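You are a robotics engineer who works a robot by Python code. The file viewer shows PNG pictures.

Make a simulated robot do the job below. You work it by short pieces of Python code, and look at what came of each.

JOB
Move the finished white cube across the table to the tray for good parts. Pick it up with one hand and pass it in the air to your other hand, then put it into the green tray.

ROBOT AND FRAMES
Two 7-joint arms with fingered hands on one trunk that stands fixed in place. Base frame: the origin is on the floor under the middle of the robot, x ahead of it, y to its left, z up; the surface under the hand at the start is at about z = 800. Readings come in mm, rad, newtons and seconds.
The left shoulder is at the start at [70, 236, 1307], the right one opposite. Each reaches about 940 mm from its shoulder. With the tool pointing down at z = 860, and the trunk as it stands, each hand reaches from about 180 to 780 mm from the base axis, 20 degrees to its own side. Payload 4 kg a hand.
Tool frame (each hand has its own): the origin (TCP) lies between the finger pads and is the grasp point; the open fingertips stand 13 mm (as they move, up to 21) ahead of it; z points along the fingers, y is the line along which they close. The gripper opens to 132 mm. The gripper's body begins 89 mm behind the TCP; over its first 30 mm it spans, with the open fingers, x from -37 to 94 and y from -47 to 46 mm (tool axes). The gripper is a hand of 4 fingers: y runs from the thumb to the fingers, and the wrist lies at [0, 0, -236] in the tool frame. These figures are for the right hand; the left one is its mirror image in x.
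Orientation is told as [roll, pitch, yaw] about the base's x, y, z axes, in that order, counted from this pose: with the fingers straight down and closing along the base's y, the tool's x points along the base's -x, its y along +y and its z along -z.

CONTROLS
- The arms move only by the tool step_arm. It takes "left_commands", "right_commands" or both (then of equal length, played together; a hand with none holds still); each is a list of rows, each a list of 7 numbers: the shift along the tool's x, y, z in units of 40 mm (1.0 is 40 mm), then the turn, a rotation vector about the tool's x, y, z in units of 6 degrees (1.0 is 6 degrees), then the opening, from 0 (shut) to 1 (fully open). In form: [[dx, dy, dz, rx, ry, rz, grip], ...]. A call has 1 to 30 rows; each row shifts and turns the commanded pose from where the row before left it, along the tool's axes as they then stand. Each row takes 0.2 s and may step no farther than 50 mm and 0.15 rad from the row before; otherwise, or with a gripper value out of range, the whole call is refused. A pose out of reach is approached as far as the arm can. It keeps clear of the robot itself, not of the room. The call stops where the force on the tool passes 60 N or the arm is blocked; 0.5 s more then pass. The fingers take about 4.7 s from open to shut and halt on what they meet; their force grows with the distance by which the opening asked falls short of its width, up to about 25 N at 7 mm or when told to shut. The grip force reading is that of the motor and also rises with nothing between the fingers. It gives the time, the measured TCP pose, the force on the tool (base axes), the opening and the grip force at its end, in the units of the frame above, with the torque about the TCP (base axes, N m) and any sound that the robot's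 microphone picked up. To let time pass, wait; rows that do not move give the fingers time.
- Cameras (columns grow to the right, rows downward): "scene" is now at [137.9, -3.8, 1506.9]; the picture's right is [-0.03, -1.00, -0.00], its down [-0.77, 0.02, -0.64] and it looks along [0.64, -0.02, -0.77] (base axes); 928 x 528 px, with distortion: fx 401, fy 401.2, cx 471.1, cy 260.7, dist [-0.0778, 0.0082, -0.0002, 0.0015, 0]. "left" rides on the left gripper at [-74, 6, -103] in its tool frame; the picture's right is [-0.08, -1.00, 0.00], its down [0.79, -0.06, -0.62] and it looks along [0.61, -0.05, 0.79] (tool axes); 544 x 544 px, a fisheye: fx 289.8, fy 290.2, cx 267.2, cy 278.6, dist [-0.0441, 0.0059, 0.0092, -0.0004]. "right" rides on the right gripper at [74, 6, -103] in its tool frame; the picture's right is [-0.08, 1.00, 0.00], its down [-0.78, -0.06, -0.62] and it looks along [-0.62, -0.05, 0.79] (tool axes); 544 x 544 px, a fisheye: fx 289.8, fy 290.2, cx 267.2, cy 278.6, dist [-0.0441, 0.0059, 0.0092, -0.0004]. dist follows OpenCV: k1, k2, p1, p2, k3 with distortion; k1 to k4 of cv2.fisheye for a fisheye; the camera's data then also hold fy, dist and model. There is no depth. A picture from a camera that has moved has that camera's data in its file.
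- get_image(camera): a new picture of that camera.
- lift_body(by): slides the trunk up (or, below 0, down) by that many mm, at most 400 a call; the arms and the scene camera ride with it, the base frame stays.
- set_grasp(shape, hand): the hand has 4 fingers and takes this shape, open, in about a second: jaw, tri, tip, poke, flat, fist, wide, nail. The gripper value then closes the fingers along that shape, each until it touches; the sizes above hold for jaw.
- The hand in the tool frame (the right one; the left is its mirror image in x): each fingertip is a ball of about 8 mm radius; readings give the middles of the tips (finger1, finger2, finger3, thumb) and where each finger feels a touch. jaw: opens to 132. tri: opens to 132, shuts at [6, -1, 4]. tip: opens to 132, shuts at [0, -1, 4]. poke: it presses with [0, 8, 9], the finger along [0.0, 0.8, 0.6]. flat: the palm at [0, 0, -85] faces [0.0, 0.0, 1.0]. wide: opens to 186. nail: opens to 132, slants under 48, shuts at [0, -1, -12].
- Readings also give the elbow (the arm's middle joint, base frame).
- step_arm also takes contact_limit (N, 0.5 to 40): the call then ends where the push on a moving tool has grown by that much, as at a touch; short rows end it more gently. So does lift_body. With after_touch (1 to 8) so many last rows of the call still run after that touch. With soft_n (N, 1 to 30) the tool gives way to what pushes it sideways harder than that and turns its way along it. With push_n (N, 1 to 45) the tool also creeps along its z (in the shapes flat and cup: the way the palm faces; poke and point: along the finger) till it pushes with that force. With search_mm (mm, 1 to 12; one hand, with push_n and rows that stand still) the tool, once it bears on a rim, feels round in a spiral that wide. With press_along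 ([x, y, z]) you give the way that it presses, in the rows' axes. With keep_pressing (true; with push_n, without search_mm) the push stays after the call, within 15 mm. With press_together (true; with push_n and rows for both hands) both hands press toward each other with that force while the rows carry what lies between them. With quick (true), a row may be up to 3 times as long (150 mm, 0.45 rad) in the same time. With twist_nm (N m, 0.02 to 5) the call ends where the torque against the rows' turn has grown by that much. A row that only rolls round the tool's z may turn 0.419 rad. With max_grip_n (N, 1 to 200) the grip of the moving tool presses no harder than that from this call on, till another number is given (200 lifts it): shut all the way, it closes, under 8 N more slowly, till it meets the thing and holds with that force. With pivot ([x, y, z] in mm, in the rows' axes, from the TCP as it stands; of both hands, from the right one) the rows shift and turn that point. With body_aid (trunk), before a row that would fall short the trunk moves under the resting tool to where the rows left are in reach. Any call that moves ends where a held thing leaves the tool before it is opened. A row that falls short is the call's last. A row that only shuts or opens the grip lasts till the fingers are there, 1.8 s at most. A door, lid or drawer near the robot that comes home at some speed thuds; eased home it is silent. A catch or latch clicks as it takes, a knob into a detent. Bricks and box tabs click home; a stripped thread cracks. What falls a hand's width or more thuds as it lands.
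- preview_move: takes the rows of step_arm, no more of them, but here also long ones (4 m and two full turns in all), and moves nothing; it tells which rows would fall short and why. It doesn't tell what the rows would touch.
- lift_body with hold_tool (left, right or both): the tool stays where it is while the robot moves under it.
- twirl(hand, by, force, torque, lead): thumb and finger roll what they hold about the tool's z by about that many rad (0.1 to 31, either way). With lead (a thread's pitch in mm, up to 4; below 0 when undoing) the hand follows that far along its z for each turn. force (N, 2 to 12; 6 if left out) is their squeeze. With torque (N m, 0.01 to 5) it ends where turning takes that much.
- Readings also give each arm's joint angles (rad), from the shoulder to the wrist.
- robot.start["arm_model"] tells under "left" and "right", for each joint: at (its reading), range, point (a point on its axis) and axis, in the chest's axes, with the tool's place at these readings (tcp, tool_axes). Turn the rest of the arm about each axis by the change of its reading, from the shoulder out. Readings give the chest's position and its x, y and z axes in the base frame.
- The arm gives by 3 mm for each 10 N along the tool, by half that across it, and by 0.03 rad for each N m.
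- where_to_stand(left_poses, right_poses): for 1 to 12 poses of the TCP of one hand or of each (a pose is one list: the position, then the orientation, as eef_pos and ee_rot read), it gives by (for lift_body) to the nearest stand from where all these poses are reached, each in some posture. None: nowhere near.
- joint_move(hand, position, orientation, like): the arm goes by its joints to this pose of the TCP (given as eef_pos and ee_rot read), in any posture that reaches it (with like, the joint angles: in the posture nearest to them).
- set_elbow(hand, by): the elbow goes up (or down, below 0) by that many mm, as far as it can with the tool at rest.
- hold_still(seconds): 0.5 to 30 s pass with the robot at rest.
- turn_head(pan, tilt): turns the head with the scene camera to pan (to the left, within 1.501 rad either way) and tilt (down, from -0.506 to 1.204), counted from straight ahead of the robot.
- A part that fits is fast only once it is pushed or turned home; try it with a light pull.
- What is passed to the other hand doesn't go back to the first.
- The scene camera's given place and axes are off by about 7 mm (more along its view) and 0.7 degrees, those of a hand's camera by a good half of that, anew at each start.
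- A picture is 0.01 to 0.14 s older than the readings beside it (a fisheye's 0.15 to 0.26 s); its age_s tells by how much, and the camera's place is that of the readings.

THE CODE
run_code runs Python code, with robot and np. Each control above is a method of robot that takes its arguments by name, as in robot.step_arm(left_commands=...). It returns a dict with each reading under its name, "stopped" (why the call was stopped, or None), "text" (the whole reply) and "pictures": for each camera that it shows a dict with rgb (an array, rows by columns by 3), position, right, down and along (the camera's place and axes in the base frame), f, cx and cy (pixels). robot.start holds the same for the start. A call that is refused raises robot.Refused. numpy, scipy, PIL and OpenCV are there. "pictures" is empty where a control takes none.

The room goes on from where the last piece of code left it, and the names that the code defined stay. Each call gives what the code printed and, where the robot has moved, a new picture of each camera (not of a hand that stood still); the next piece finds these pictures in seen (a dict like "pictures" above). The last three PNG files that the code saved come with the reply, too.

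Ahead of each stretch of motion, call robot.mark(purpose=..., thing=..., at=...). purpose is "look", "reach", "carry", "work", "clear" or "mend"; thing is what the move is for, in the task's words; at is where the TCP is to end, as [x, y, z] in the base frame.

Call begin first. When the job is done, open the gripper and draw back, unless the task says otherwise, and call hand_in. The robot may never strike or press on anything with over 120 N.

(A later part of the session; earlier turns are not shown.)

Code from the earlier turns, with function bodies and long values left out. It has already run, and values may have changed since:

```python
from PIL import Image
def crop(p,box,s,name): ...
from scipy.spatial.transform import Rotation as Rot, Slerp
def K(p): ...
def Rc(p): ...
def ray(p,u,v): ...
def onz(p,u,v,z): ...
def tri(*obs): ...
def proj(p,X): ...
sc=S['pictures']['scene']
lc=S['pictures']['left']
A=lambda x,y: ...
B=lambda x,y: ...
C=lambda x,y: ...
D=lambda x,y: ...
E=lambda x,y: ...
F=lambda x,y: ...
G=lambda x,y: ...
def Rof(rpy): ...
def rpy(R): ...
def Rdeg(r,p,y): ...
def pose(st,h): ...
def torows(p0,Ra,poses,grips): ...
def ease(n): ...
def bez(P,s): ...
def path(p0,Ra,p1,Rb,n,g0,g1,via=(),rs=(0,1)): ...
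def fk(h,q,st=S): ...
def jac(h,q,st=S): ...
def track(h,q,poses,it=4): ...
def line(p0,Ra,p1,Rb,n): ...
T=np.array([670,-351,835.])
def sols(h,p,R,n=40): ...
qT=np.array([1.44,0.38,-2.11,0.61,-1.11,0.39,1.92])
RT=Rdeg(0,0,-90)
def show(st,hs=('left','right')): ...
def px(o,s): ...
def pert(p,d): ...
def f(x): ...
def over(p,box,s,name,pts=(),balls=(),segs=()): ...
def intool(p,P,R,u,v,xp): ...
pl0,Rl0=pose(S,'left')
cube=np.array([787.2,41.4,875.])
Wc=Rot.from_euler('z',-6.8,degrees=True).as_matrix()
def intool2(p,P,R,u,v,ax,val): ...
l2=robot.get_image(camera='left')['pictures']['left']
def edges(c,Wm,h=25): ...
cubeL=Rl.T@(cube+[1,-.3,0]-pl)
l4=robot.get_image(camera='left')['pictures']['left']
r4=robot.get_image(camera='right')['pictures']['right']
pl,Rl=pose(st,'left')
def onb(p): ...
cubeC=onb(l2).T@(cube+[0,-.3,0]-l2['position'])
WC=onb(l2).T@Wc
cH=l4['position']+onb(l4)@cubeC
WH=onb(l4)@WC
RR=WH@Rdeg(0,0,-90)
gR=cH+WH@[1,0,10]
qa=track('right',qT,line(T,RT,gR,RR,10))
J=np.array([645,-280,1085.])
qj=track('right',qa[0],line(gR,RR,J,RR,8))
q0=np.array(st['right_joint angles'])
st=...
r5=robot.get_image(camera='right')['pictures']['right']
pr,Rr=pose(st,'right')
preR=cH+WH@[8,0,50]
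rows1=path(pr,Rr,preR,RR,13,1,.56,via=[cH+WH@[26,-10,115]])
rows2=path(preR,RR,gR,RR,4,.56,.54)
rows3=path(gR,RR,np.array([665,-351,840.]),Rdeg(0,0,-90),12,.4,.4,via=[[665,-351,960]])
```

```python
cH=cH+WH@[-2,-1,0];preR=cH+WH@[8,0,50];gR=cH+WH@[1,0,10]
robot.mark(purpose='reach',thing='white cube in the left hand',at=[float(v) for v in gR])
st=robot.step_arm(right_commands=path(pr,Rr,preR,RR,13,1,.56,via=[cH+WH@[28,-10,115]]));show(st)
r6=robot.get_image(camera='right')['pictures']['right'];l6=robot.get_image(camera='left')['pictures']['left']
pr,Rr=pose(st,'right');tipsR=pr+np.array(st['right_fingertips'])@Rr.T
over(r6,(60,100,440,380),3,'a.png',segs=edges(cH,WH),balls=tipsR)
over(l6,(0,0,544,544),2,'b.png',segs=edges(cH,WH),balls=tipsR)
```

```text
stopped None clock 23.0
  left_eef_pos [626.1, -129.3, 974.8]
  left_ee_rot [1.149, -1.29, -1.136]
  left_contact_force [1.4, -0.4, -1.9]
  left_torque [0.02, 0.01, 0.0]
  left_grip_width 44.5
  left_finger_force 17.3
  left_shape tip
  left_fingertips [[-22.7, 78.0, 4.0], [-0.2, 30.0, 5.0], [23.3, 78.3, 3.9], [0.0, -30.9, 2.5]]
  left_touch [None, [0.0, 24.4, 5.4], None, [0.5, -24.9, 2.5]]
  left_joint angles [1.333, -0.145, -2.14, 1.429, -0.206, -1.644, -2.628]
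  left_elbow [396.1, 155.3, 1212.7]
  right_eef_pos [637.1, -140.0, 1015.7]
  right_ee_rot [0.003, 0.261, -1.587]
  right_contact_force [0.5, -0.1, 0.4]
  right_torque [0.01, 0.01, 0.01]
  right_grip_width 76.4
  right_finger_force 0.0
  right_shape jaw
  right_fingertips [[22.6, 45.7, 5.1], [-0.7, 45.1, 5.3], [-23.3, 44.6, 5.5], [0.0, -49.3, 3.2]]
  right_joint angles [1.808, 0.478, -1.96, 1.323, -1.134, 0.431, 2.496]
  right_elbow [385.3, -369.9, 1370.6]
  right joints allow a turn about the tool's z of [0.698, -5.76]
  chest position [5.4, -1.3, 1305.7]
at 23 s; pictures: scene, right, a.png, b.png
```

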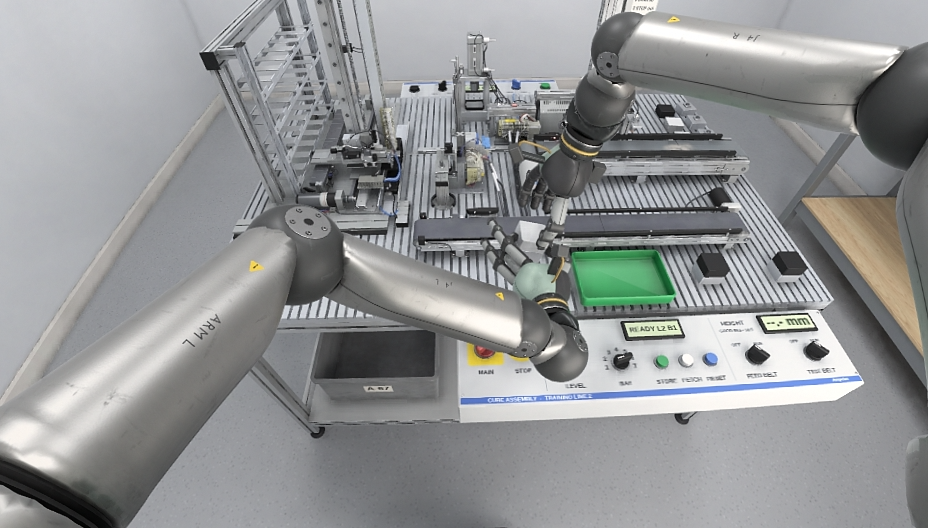

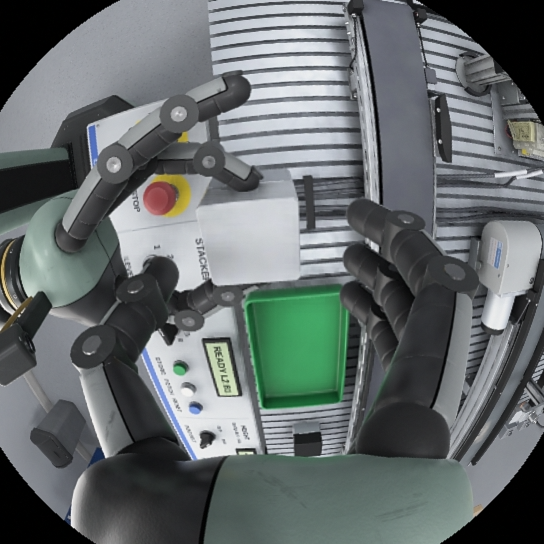

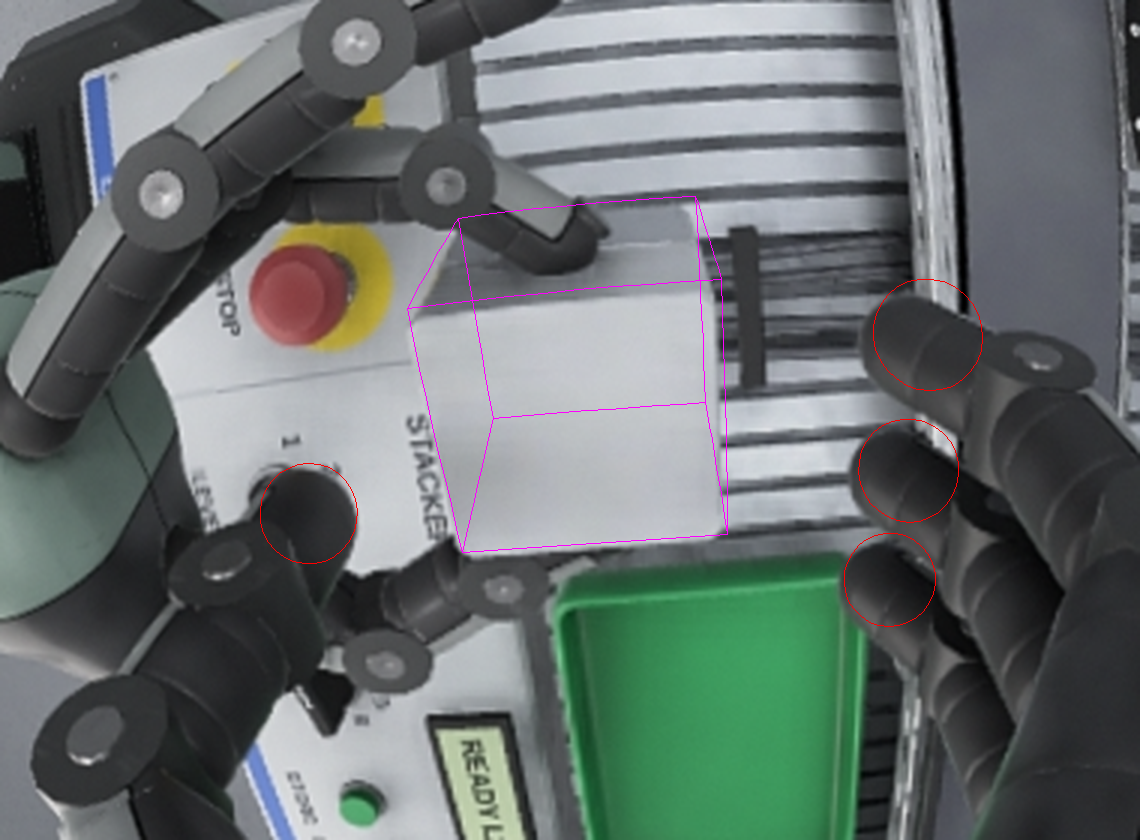

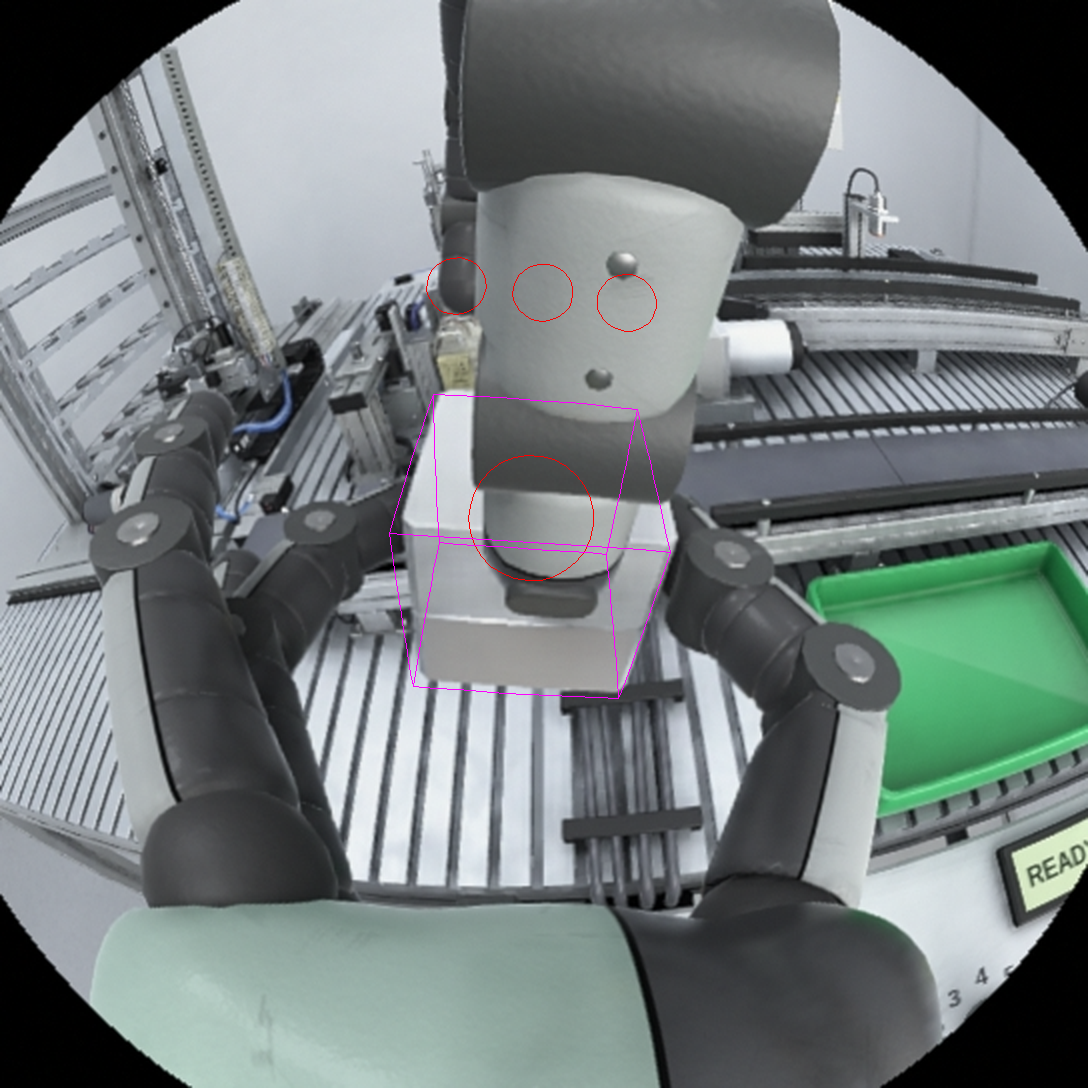

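```python
gR=cH+WH@[2,1,10]
st=robot.step_arm(right_commands=path(pr,Rr,gR,RR,6,.56,.5,via=[cH+WH@[3,1,35]]));show(st)
r7=robot.get_image(camera='right')['pictures']['right'];l7=robot.get_image(camera='left')['pictures']['left']
pr,Rr=pose(st,'right');tipsR=pr+np.array(st['right_fingertips'])@Rr.T
print(WH.T@(pr-cH))
over(r7,(60,100,440,380),3,'a.png',segs=edges(cH,WH),balls=tipsR)
over(l7,(0,0,544,544),2,'b.png',segs=edges(cH,WH),balls=tipsR)
```

```text
stopped None clock 24.5
  left_eef_pos [626.2, -129.3, 974.7]
  left_ee_rot [1.147, -1.29, -1.136]
  left_contact_force [0.2, 0.0, -3.1]
  left_torque [0.0, 0.03, -0.03]
  left_grip_width 44.5
  left_finger_force 18.1
  left_shape tip
  left_fingertips [[-22.7, 78.0, 4.0], [-0.2, 30.0, 5.0], [23.3, 78.3, 3.9], [0.0, -30.9, 2.5]]
  left_touch [None, [0.0, 24.6, 5.3], None, [0.8, -24.3, 3.1]]
  left_joint angles [1.333, -0.145, -2.14, 1.429, -0.206, -1.644, -2.628]
  left_elbow [396.1, 155.3, 1212.7]
  right_eef_pos [633.0, -130.1, 976.9]
  right_ee_rot [0.001, 0.252, -1.587]
  right_contact_force [1.0, 0.0, 0.0]
  right_torque [-0.01, 0.02, -0.04]
  right_grip_width 65.5
  right_finger_force 0.0
  right_shape jaw
  right_fingertips [[23.4, 41.3, 5.7], [0.4, 41.2, 4.6], [-23.2, 40.9, 5.2], [-0.2, -42.3, 3.1]]
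  right_joint angles [1.74, 0.461, -1.957, 1.321, -1.096, 0.372, 2.508]
  right_elbow [391.0, -365.4, 1349.1]
  right joints allow a turn about the tool's z of [0.698, -5.76]
  chest position [5.6, -1.3, 1305.7]
[2.54 0.52 9.14]
at 25 s; pictures: scene, right, a.png, b.png
```

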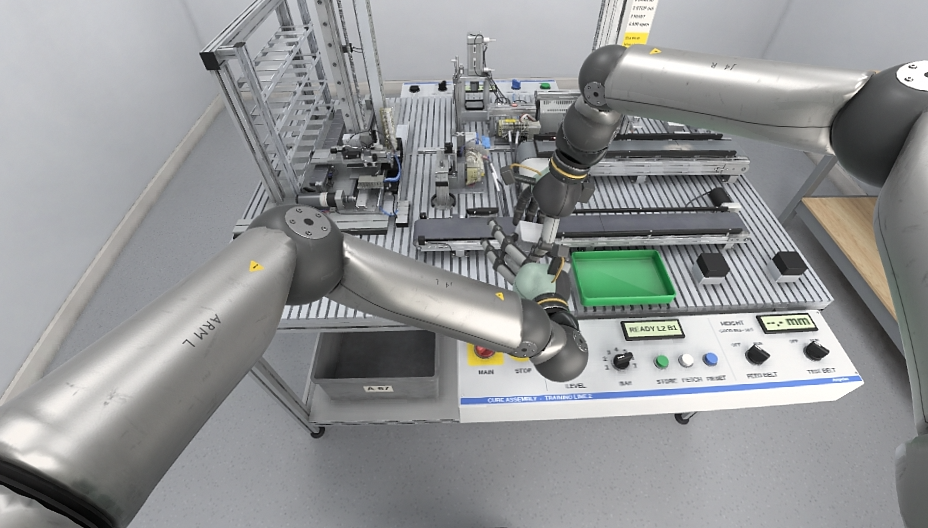

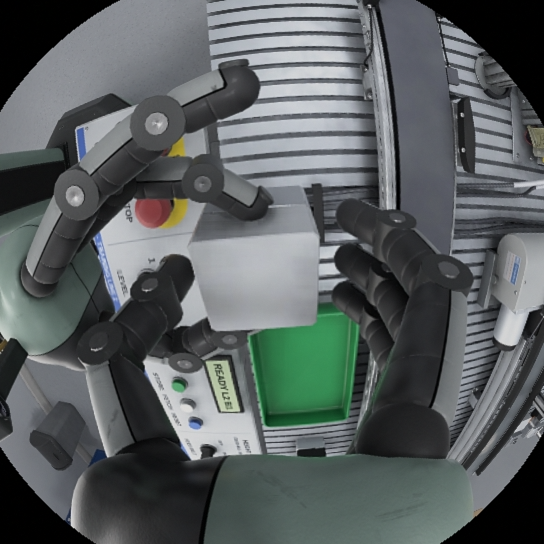

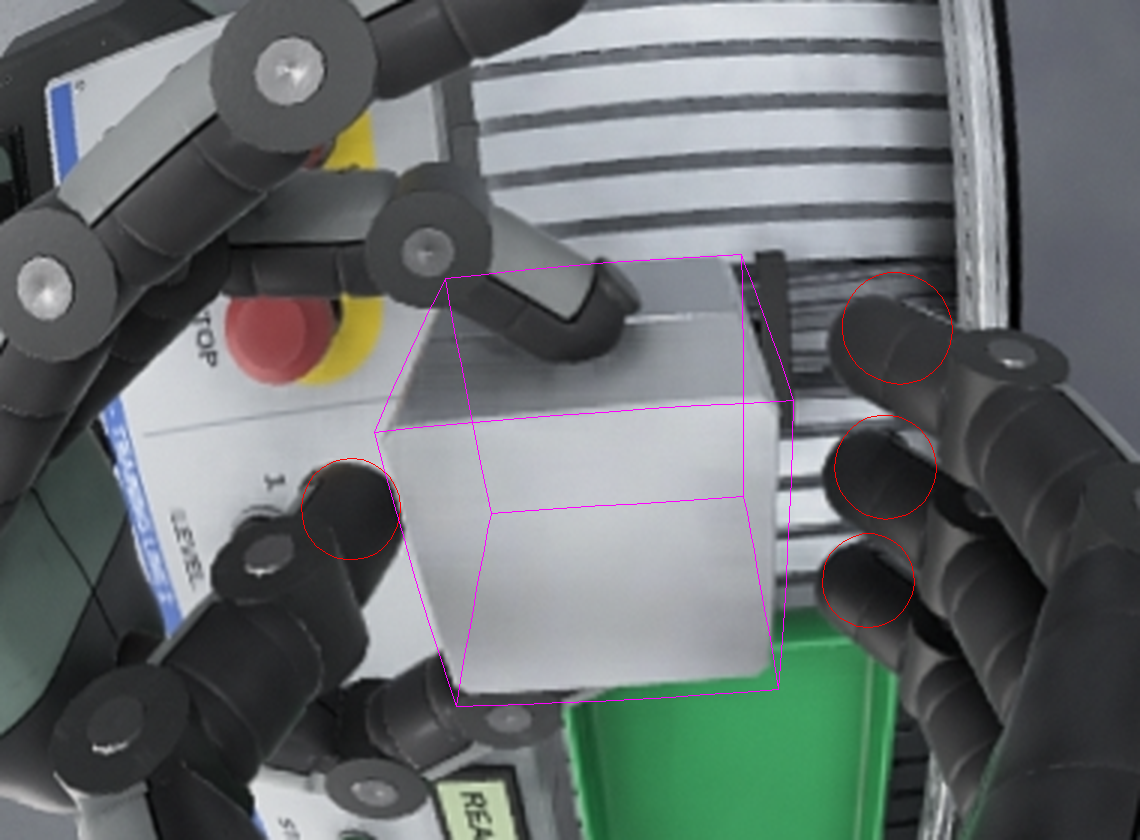

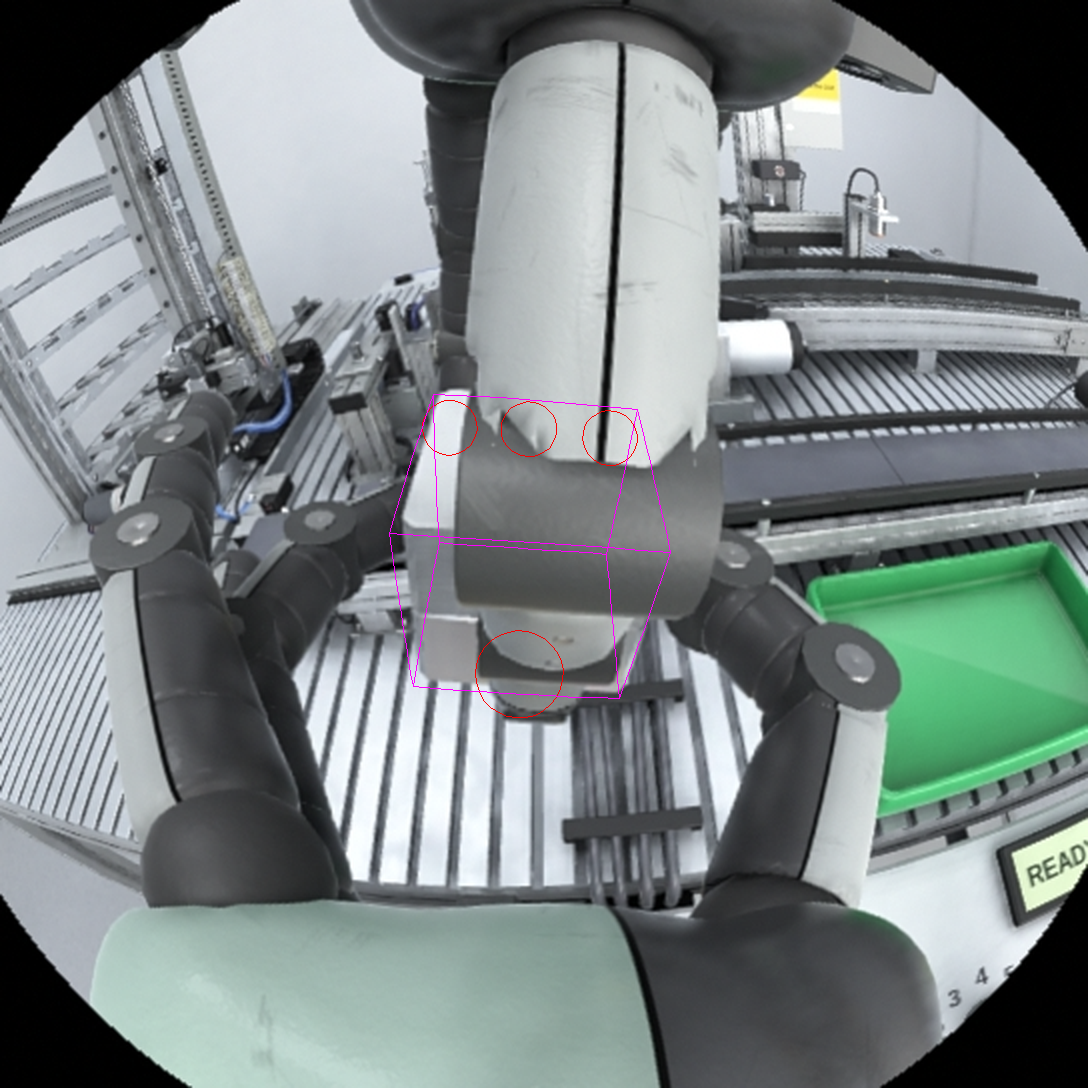

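```python
st=robot.step_arm(right_commands=[[0,0,0,0,0,0,0]]*2,max_grip_n=18);show(st)
```

```text
stopped None clock 26.9
  left_eef_pos [626.5, -130.4, 975.3]
  left_ee_rot [1.149, -1.29, -1.136]
  left_contact_force [1.7, -1.8, -1.5]
  left_mean force [0.47, -0.19, -1.92]
  left_torque [0.02, 0.01, 0.03]
  left_grip_width 44.6
  left_finger_force 17.7
  left_shape tip
  left_fingertips [[-22.7, 78.0, 4.0], [-0.2, 30.0, 5.0], [23.3, 78.3, 3.9], [0.0, -30.9, 2.5]]
  left_touch [None, [0.6, 25.1, 5.2], None, [0.4, -25.4, 3.0]]
  left_joint angles [1.335, -0.145, -2.14, 1.428, -0.206, -1.641, -2.628]
  left_elbow [396.1, 155.3, 1212.7]
  right_eef_pos [633.4, -130.4, 977.3]
  right_ee_rot [0.0, 0.254, -1.587]
  right_contact_force [-2.2, 0.8, -0.1]
  right_mean force [-0.56, 0.14, 0.12]
  right_torque [-0.02, -0.01, 0.0]
  right_grip_width 45.1
  right_finger_force 18.2
  right_shape jaw
  right_fingertips [[23.8, 29.6, 5.2], [-0.5, 29.6, 5.2], [-23.0, 30.2, 4.7], [0.5, -32.0, 2.7]]
  right_touch [[22.8, 23.7, 5.2], [-0.5, 23.9, 5.7], [-23.3, 23.6, 5.2], [0.7, -25.9, 3.1]]
  right_joint angles [1.74, 0.461, -1.957, 1.318, -1.098, 0.375, 2.505]
  right_elbow [391.0, -365.4, 1349.1]
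  right joints allow a turn about the tool's z of [0.698, -5.76]
  chest position [5.5, -1.3, 1305.7]
at 27 s; pictures: scene, right
```

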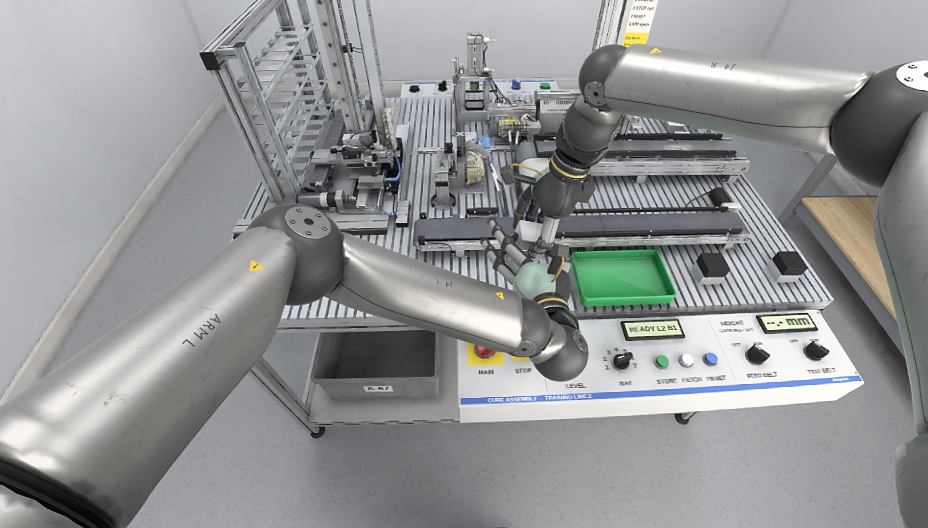

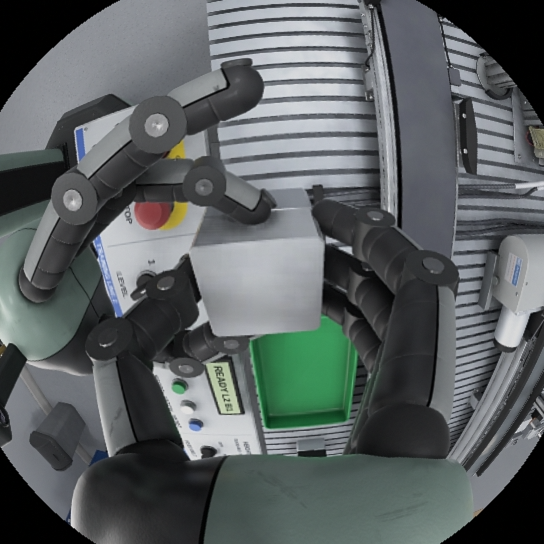

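```python
pl,Rl=pose(st,'left');pr,Rr=pose(st,'right')
Lend=np.array([525,-50,995.]);RLend=Rot.from_euler('xyz',[10,0,-6],degrees=True).as_matrix()@Rdeg(0,-72,0)
viaL=[pl-Rl[:,2]*70,pl-Rl[:,2]*105+[0,5,0]]
rowsL=path(pl,Rl,Lend,RLend,11,.66,1,via=viaL,rs=(.25,1))
print(robot.preview_move(left_commands=rowsL)['text'])
for s in ease(11): print(WH.T@(bez([pl,*viaL,Lend],s)-cH))
t=px((215,155),6)
cs=[tri(B(205,474),D(943,160),(r5,*t(97,137))),tri(B(582,463),D(78,218),(r5,*t(197,948))),tri(B(167,290),D(925,607),(r5,*t(686,95))),tri(B(511,283),D(172,657),(r5,*t(703,910)))]
for c_ in cs: print(c_)
print(np.mean([c_[0] for c_ in cs],0))
for z in (820,825,830): print(np.mean([onz(r5,*t(*q),z) for q in [(97,137),(197,948),(686,95),(703,910)]],0))
```

```text
every row is in reach
left fingertips at the last pose, as now bent (base frame): [[544.0, 23.0, 1030.0], [533.0, -20.0, 999.0], [530.0, 32.0, 986.0], [525.0, -79.0, 989.0]]
[-8.13 -0.29  8.19]
[-19.85  -0.28   9.58]
[-36.82   0.21  11.5 ]
[-55.95   2.18  13.41]
[-74.07   7.1   14.7 ]
[-88.72  16.33  14.9 ]
[-98.69  30.21  13.82]
[-104.12   47.25   11.74]
[-106.18   64.14    9.31]
[-106.5    76.66    7.38]
[-106.44   81.3     6.65]
(array([ 600.76, -249.18,  825.16]), [5.1, 6.1, 4.6])
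(array([ 598.81, -445.46,  829.97]), [2.0, 2.8, 1.3])
(array([ 726.29, -249.99,  825.57]), [2.1, 3.6, 2.8])
(array([ 724.89, -447.68,  828.29]), [0.5, 2.8, 2.4])
[ 662.69 -348.08  827.25]
[ 660.39 -349.69  820.  ]
[ 660.31 -348.18  825.  ]
[ 660.22 -346.66  830.  ]
at 27 s; pictures: scene
```

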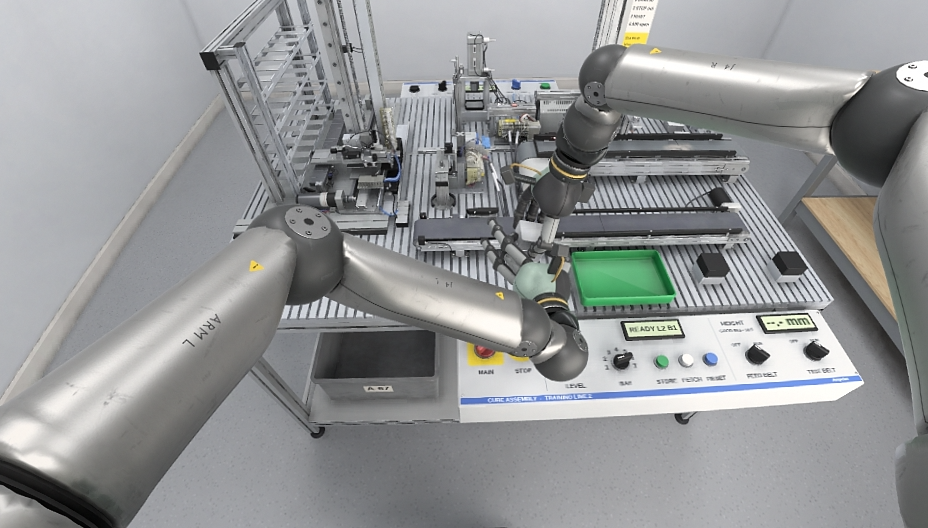

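```python
robot.mark(purpose='clear',thing='white cube',at=[float(v) for v in Lend])
st=robot.step_arm(left_commands=[[0,0,0,0,0,0,.54]]+path(pl,Rl,Lend,RLend,11,.54,1,via=viaL,rs=(.25,1)));show(st)
r8=robot.get_image(camera='right')['pictures']['right']
over(r8,(60,100,440,380),3,'a.png',segs=edges(cH,WH))
```

```text
stopped None clock 30.8
  left_eef_pos [526.4, -49.8, 995.6]
  left_ee_rot [0.53, -1.211, -0.609]
  left_contact_force [-0.5, 0.3, 0.3]
  left_torque [-0.02, -0.02, -0.02]
  left_grip_width 121.8
  left_finger_force 0.0
  left_shape tip
  left_fingertips [[-22.6, 103.0, -12.3], [-0.1, 71.7, 5.6], [23.2, 103.8, -12.6], [-0.2, -71.8, 4.3]]
  left_joint angles [1.309, 0.201, -1.997, 2.025, -0.278, -1.791, -2.658]
  left_elbow [401.3, 278.5, 1207.7]
  right_eef_pos [633.8, -131.0, 977.4]
  right_ee_rot [0.001, 0.252, -1.587]
  right_contact_force [-0.9, -0.2, 0.8]
  right_torque [0.0, 0.03, -0.03]
  right_grip_width 45.2
  right_finger_force 18.2
  right_shape jaw
  right_fingertips [[23.8, 29.6, 5.2], [-0.5, 29.6, 5.2], [-23.0, 30.2, 4.7], [0.5, -32.0, 2.7]]
  right_touch [[23.3, 23.6, 4.9], [-0.2, 23.9, 5.6], [-22.7, 23.8, 5.4], [-0.5, -26.1, 2.6]]
  right_joint angles [1.74, 0.461, -1.958, 1.314, -1.098, 0.375, 2.503]
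  right_elbow [391.0, -365.4, 1349.1]
  left joints allow a turn about the tool's z of [0.698, -6.283]
  chest position [5.4, -1.6, 1306.0]
at 31 s; pictures: scene, left, a.png
```

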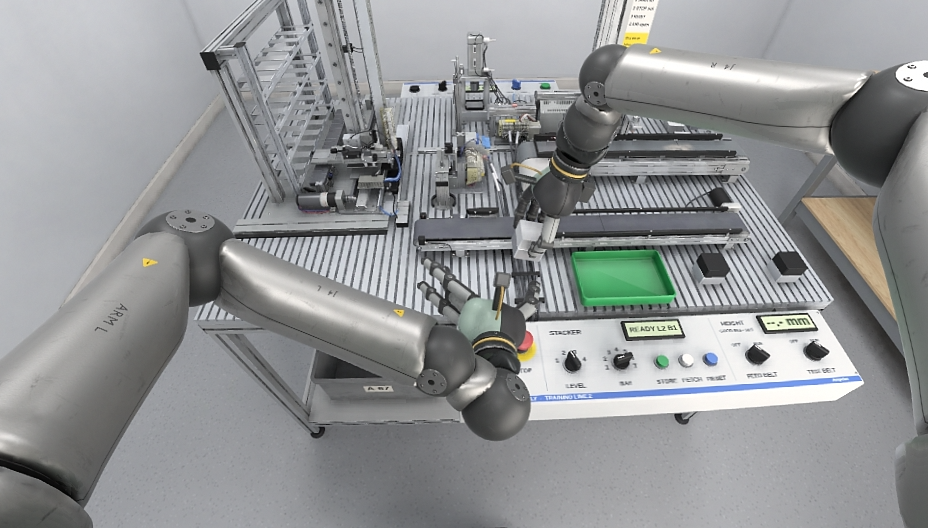

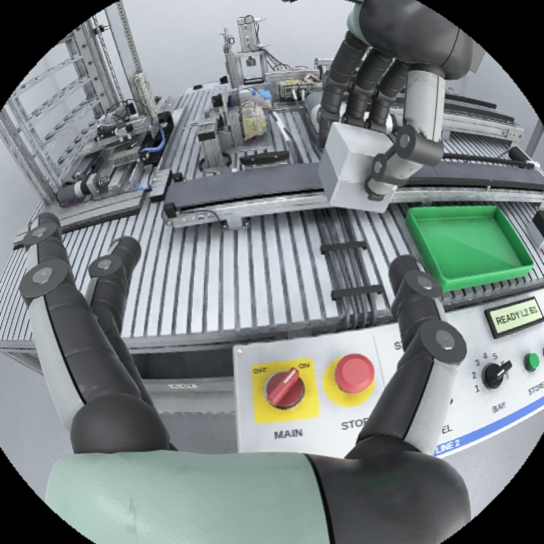

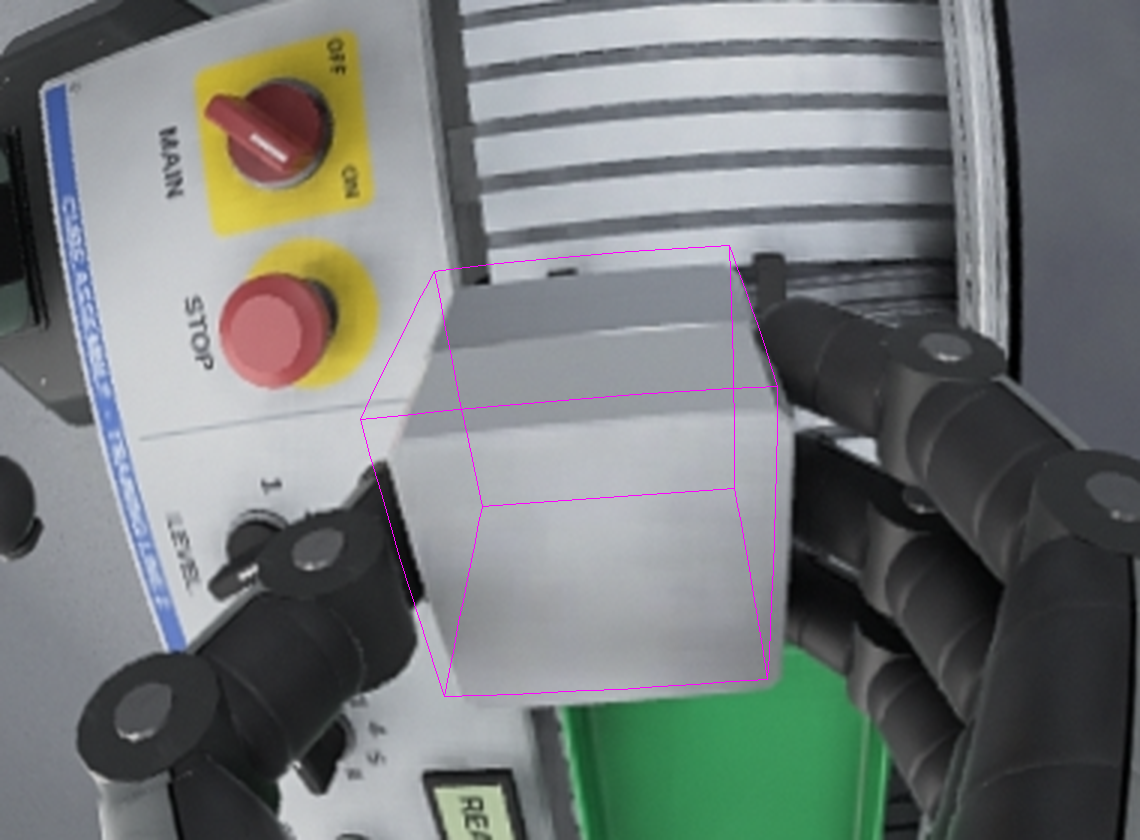

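```python
pr,Rr=pose(st,'right')
P=np.array([662,-348,838.]);RP=Rdeg(0,0,-90)
robot.mark(purpose='carry',thing='white cube to the green tray',at=[float(v) for v in P])
rows=path(pr,Rr,P+[0,0,13],RP,15,0,0,via=[[650,-270,985],[662,-348,950]],rs=(0,.85))
pv=robot.preview_move(right_commands=rows+[[0,0,.5,0,0,0,0]])['text'];print(pv)
if pv.startswith('every'):
    st=robot.step_arm(right_commands=rows);show(st,('right',))
    if st['stopped'] is None:
        st=robot.step_arm(right_commands=[[0,0,.1,0,0,0,0]]*2+[[0,0,.04,0,0,0,0]]*8,contact_limit=3);show(st,('right',))
l9=robot.get_image(camera='left')['pictures']['left']
crop(l9,(380,130,544,310),5,'a.png')
```

```text
every row is in reach
right fingertips at the last pose, as now bent (base frame): [[694.0, -325.0, 826.0], [694.0, -348.0, 827.0], [694.0, -371.0, 827.0], [632.0, -349.0, 829.0]]
stopped None clock 35.0
  right_eef_pos [664.4, -348.3, 851.0]
  right_ee_rot [-0.003, -0.002, -1.564]
  right_contact_force [-0.4, 0.5, 0.1]
  right_torque [0.02, 0.01, -0.04]
  right_grip_width 45.2
  right_finger_force 18.3
  right_shape jaw
  right_fingertips [[23.8, 29.6, 5.2], [-0.5, 29.6, 5.2], [-23.0, 30.2, 4.7], [0.5, -32.0, 2.7]]
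  right_touch [[22.8, 24.1, 4.9], [0.1, 23.9, 5.5], [-22.7, 24.3, 4.7], [0.0, -26.2, 2.1]]
  right_joint angles [1.541, 0.459, -2.166, 0.834, -1.079, 0.37, 2.042]
  right_elbow [390.1, -364.8, 1277.2]
  right joints allow a turn about the tool's z of [1.396, -5.236]
  chest position [5.9, -1.2, 1303.3]
stopped stopped in row 8 (right hand): the force on the tool changed by as much as was asked; the commanded pose now lies on the row's line, as far along as the tool got clock 37.2
  right_eef_pos [664.4, -348.4, 837.7]
  right_ee_rot [-0.001, -0.002, -1.564]
  right_contact_force [1.1, 0.7, 1.2]
  right_torque [0.04, -0.07, -0.02]
  right_grip_width 45.1
  right_finger_force 18.4
  right_shape jaw
  right_fingertips [[23.8, 29.6, 5.2], [-0.3, 29.0, 4.9], [-23.0, 28.9, 5.5], [-0.4, -32.2, 3.2]]
  right_touch [[22.7, 23.9, 5.2], [-0.2, 23.9, 5.2], [-22.6, 24.1, 4.5], [-0.3, -25.5, 3.1]]
  right_joint angles [1.51, 0.443, -2.164, 0.798, -1.059, 0.37, 2.035]
  right_elbow [392.0, -360.2, 1265.3]
  right joints allow a turn about the tool's z of [1.396, -5.236]
  chest position [5.5, -1.0, 1303.3]
at 37 s; pictures: scene, right, a.png
```

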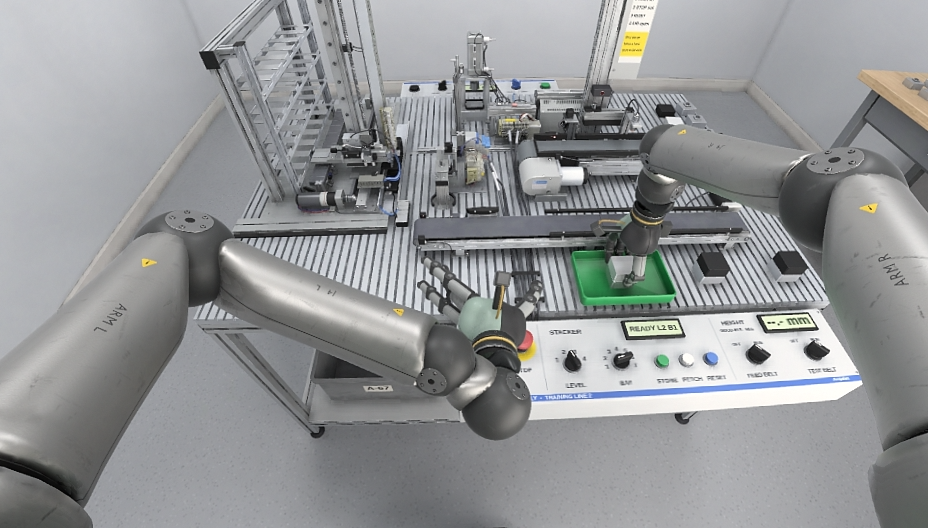

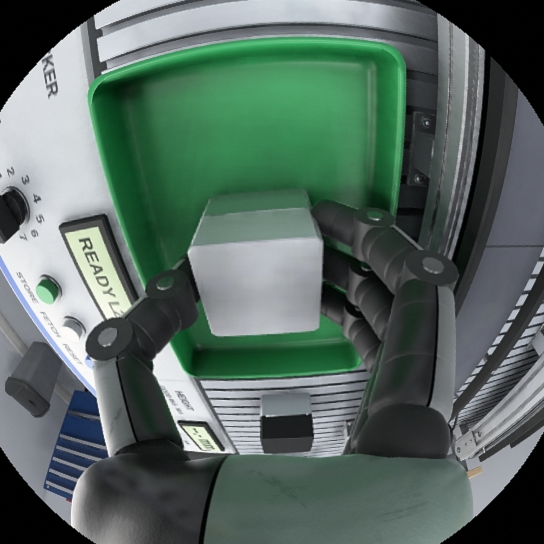

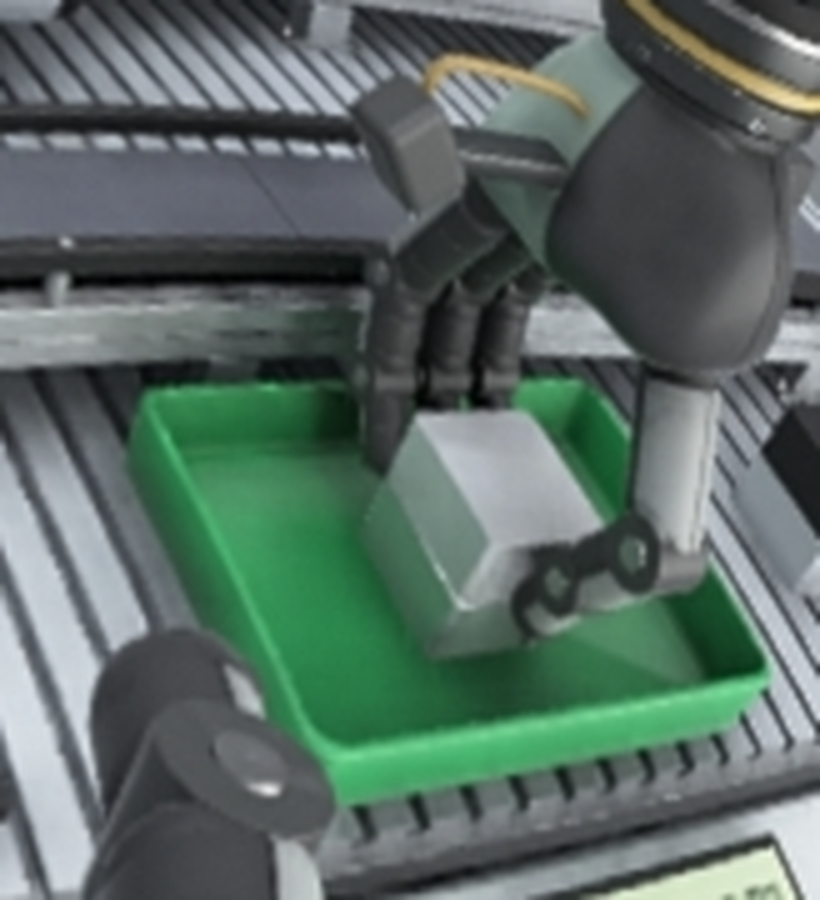

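```python
pr,Rr=pose(st,'right');Rend=np.array([615,-365,1000.])
robot.mark(purpose='clear',thing='white cube',at=[float(v) for v in Rend])
rows=path(pr,Rr,Rend,Rr,12,.52,1,via=[pr+[0,0,70],pr+[0,0,130]])
for r_,g in zip(rows,[.52]*3+list(np.linspace(.57,1,9))): r_[6]=float(g)
st=robot.step_arm(right_commands=[[0,0,0,0,0,0,.52]]+rows);show(st)
sE=robot.get_image(camera='scene')['pictures']['scene'];lE=robot.get_image(camera='left')['pictures']['left']
im=Image.fromarray(np.vstack([sc['rgb'][235:410,450:870],sE['rgb'][235:410,450:870]]));im.resize((im.width*3,im.height*3),Image.LANCZOS).save('a.png')
crop(lE,(220,170,544,460),3,'b.png')
```

```text
stopped None clock 42.0
  left_eef_pos [525.8, -50.6, 994.9]
  left_ee_rot [0.532, -1.212, -0.609]
  left_contact_force [0.4, -0.6, 0.7]
  left_torque [0.02, 0.0, 0.02]
  left_grip_width 131.9
  left_finger_force 0.1
  left_shape tip
  left_fingertips [[-22.6, 103.0, -12.3], [0.5, 74.9, 6.4], [23.2, 103.8, -12.6], [0.3, -75.7, 3.9]]
  left_joint angles [1.309, 0.202, -1.991, 2.026, -0.278, -1.791, -2.662]
  left_elbow [399.3, 274.6, 1202.4]
  right_eef_pos [613.6, -363.3, 998.5]
  right_ee_rot [-0.001, -0.002, -1.564]
  right_contact_force [-0.3, -0.9, -0.6]
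  right_torque [0.03, 0.0, 0.01]
  right_grip_width 132.3
  right_finger_force 0.1
  right_shape jaw
  right_fingertips [[23.7, 73.5, 4.6], [0.4, 73.9, 4.6], [-22.9, 74.0, 5.8], [0.5, -75.4, 3.7]]
  right_joint angles [1.859, 0.728, -2.072, 1.302, -1.33, 0.283, 2.121]
  right_elbow [340.0, -447.2, 1368.7]
  right joints allow a turn about the tool's z of [0.873, -5.236]
  chest position [6.3, -1.9, 1303.5]
at 42 s; pictures: scene, right, a.png, b.png
```

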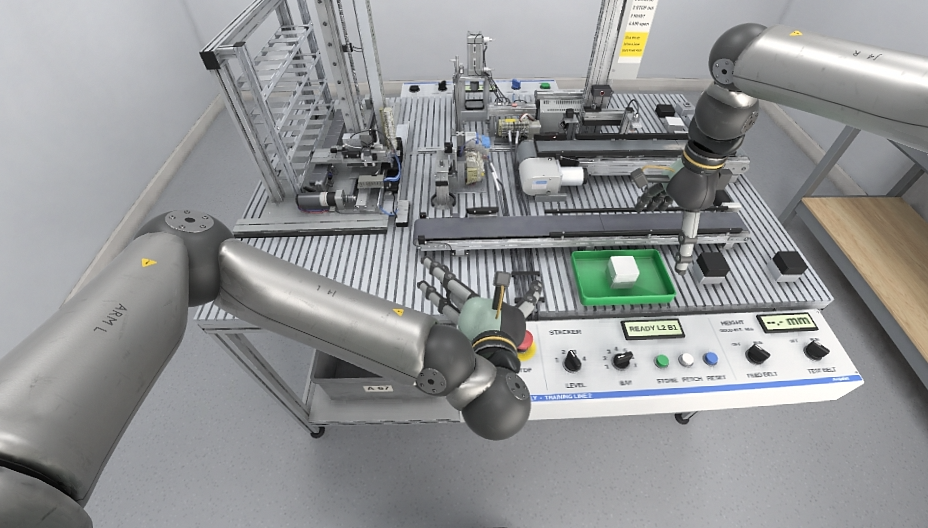

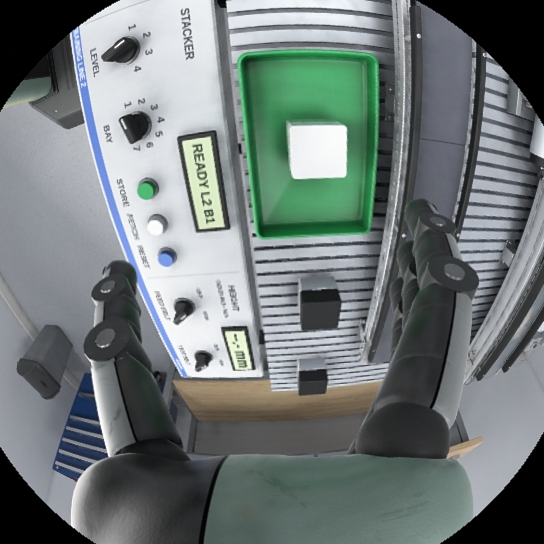

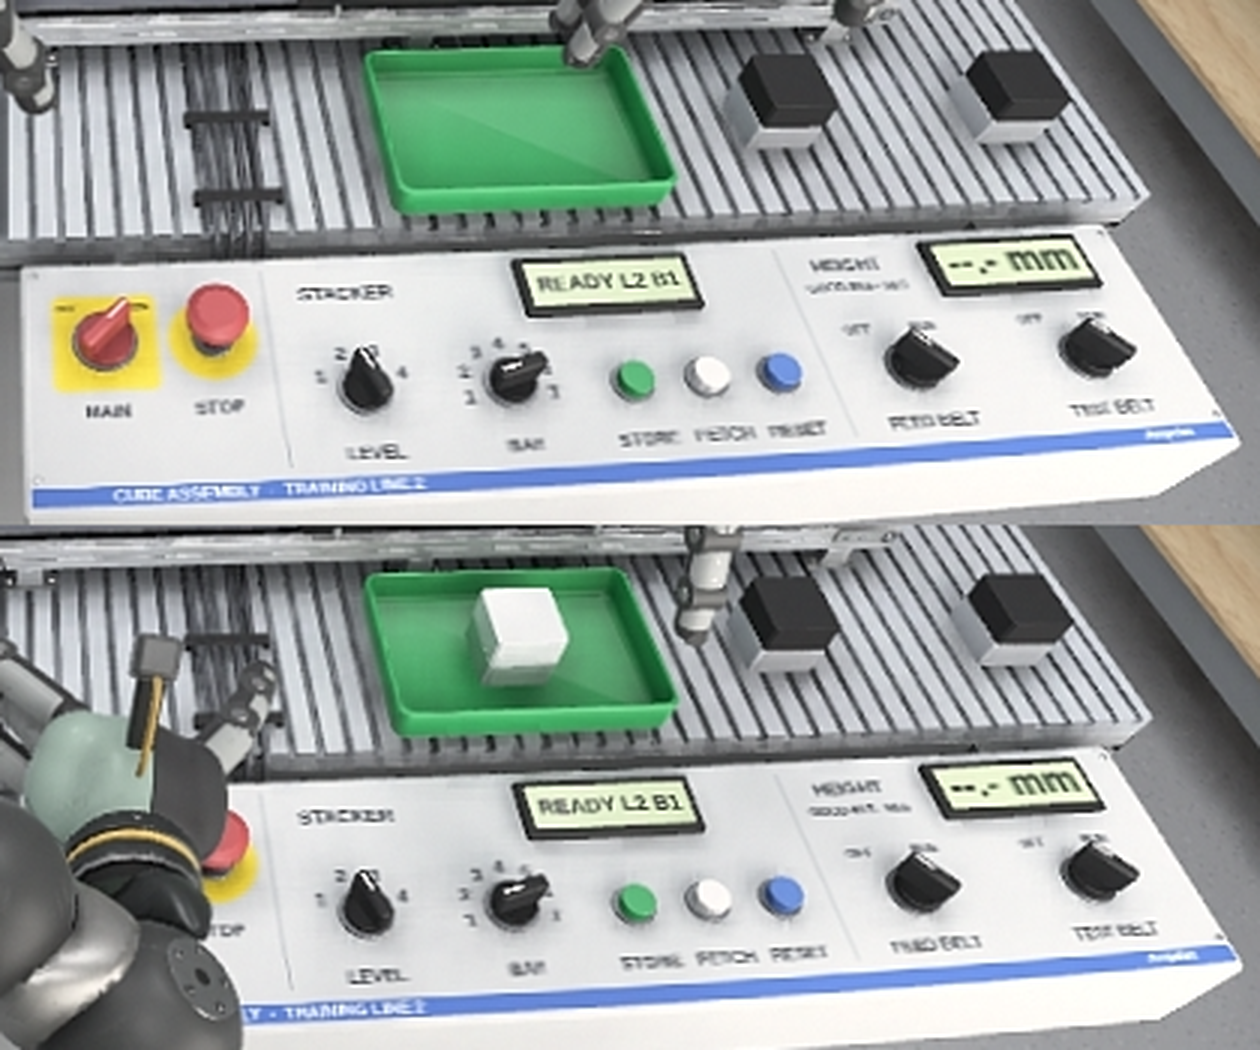

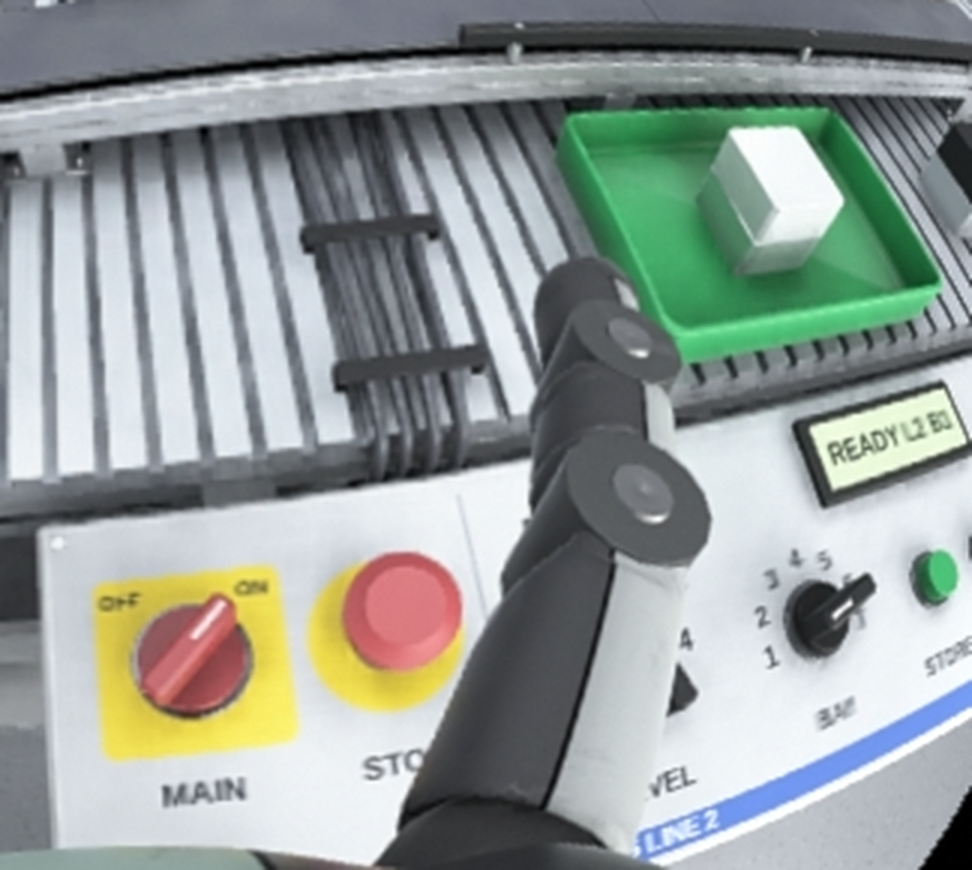

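Request:
hand_in()

```text
Handed in.
```

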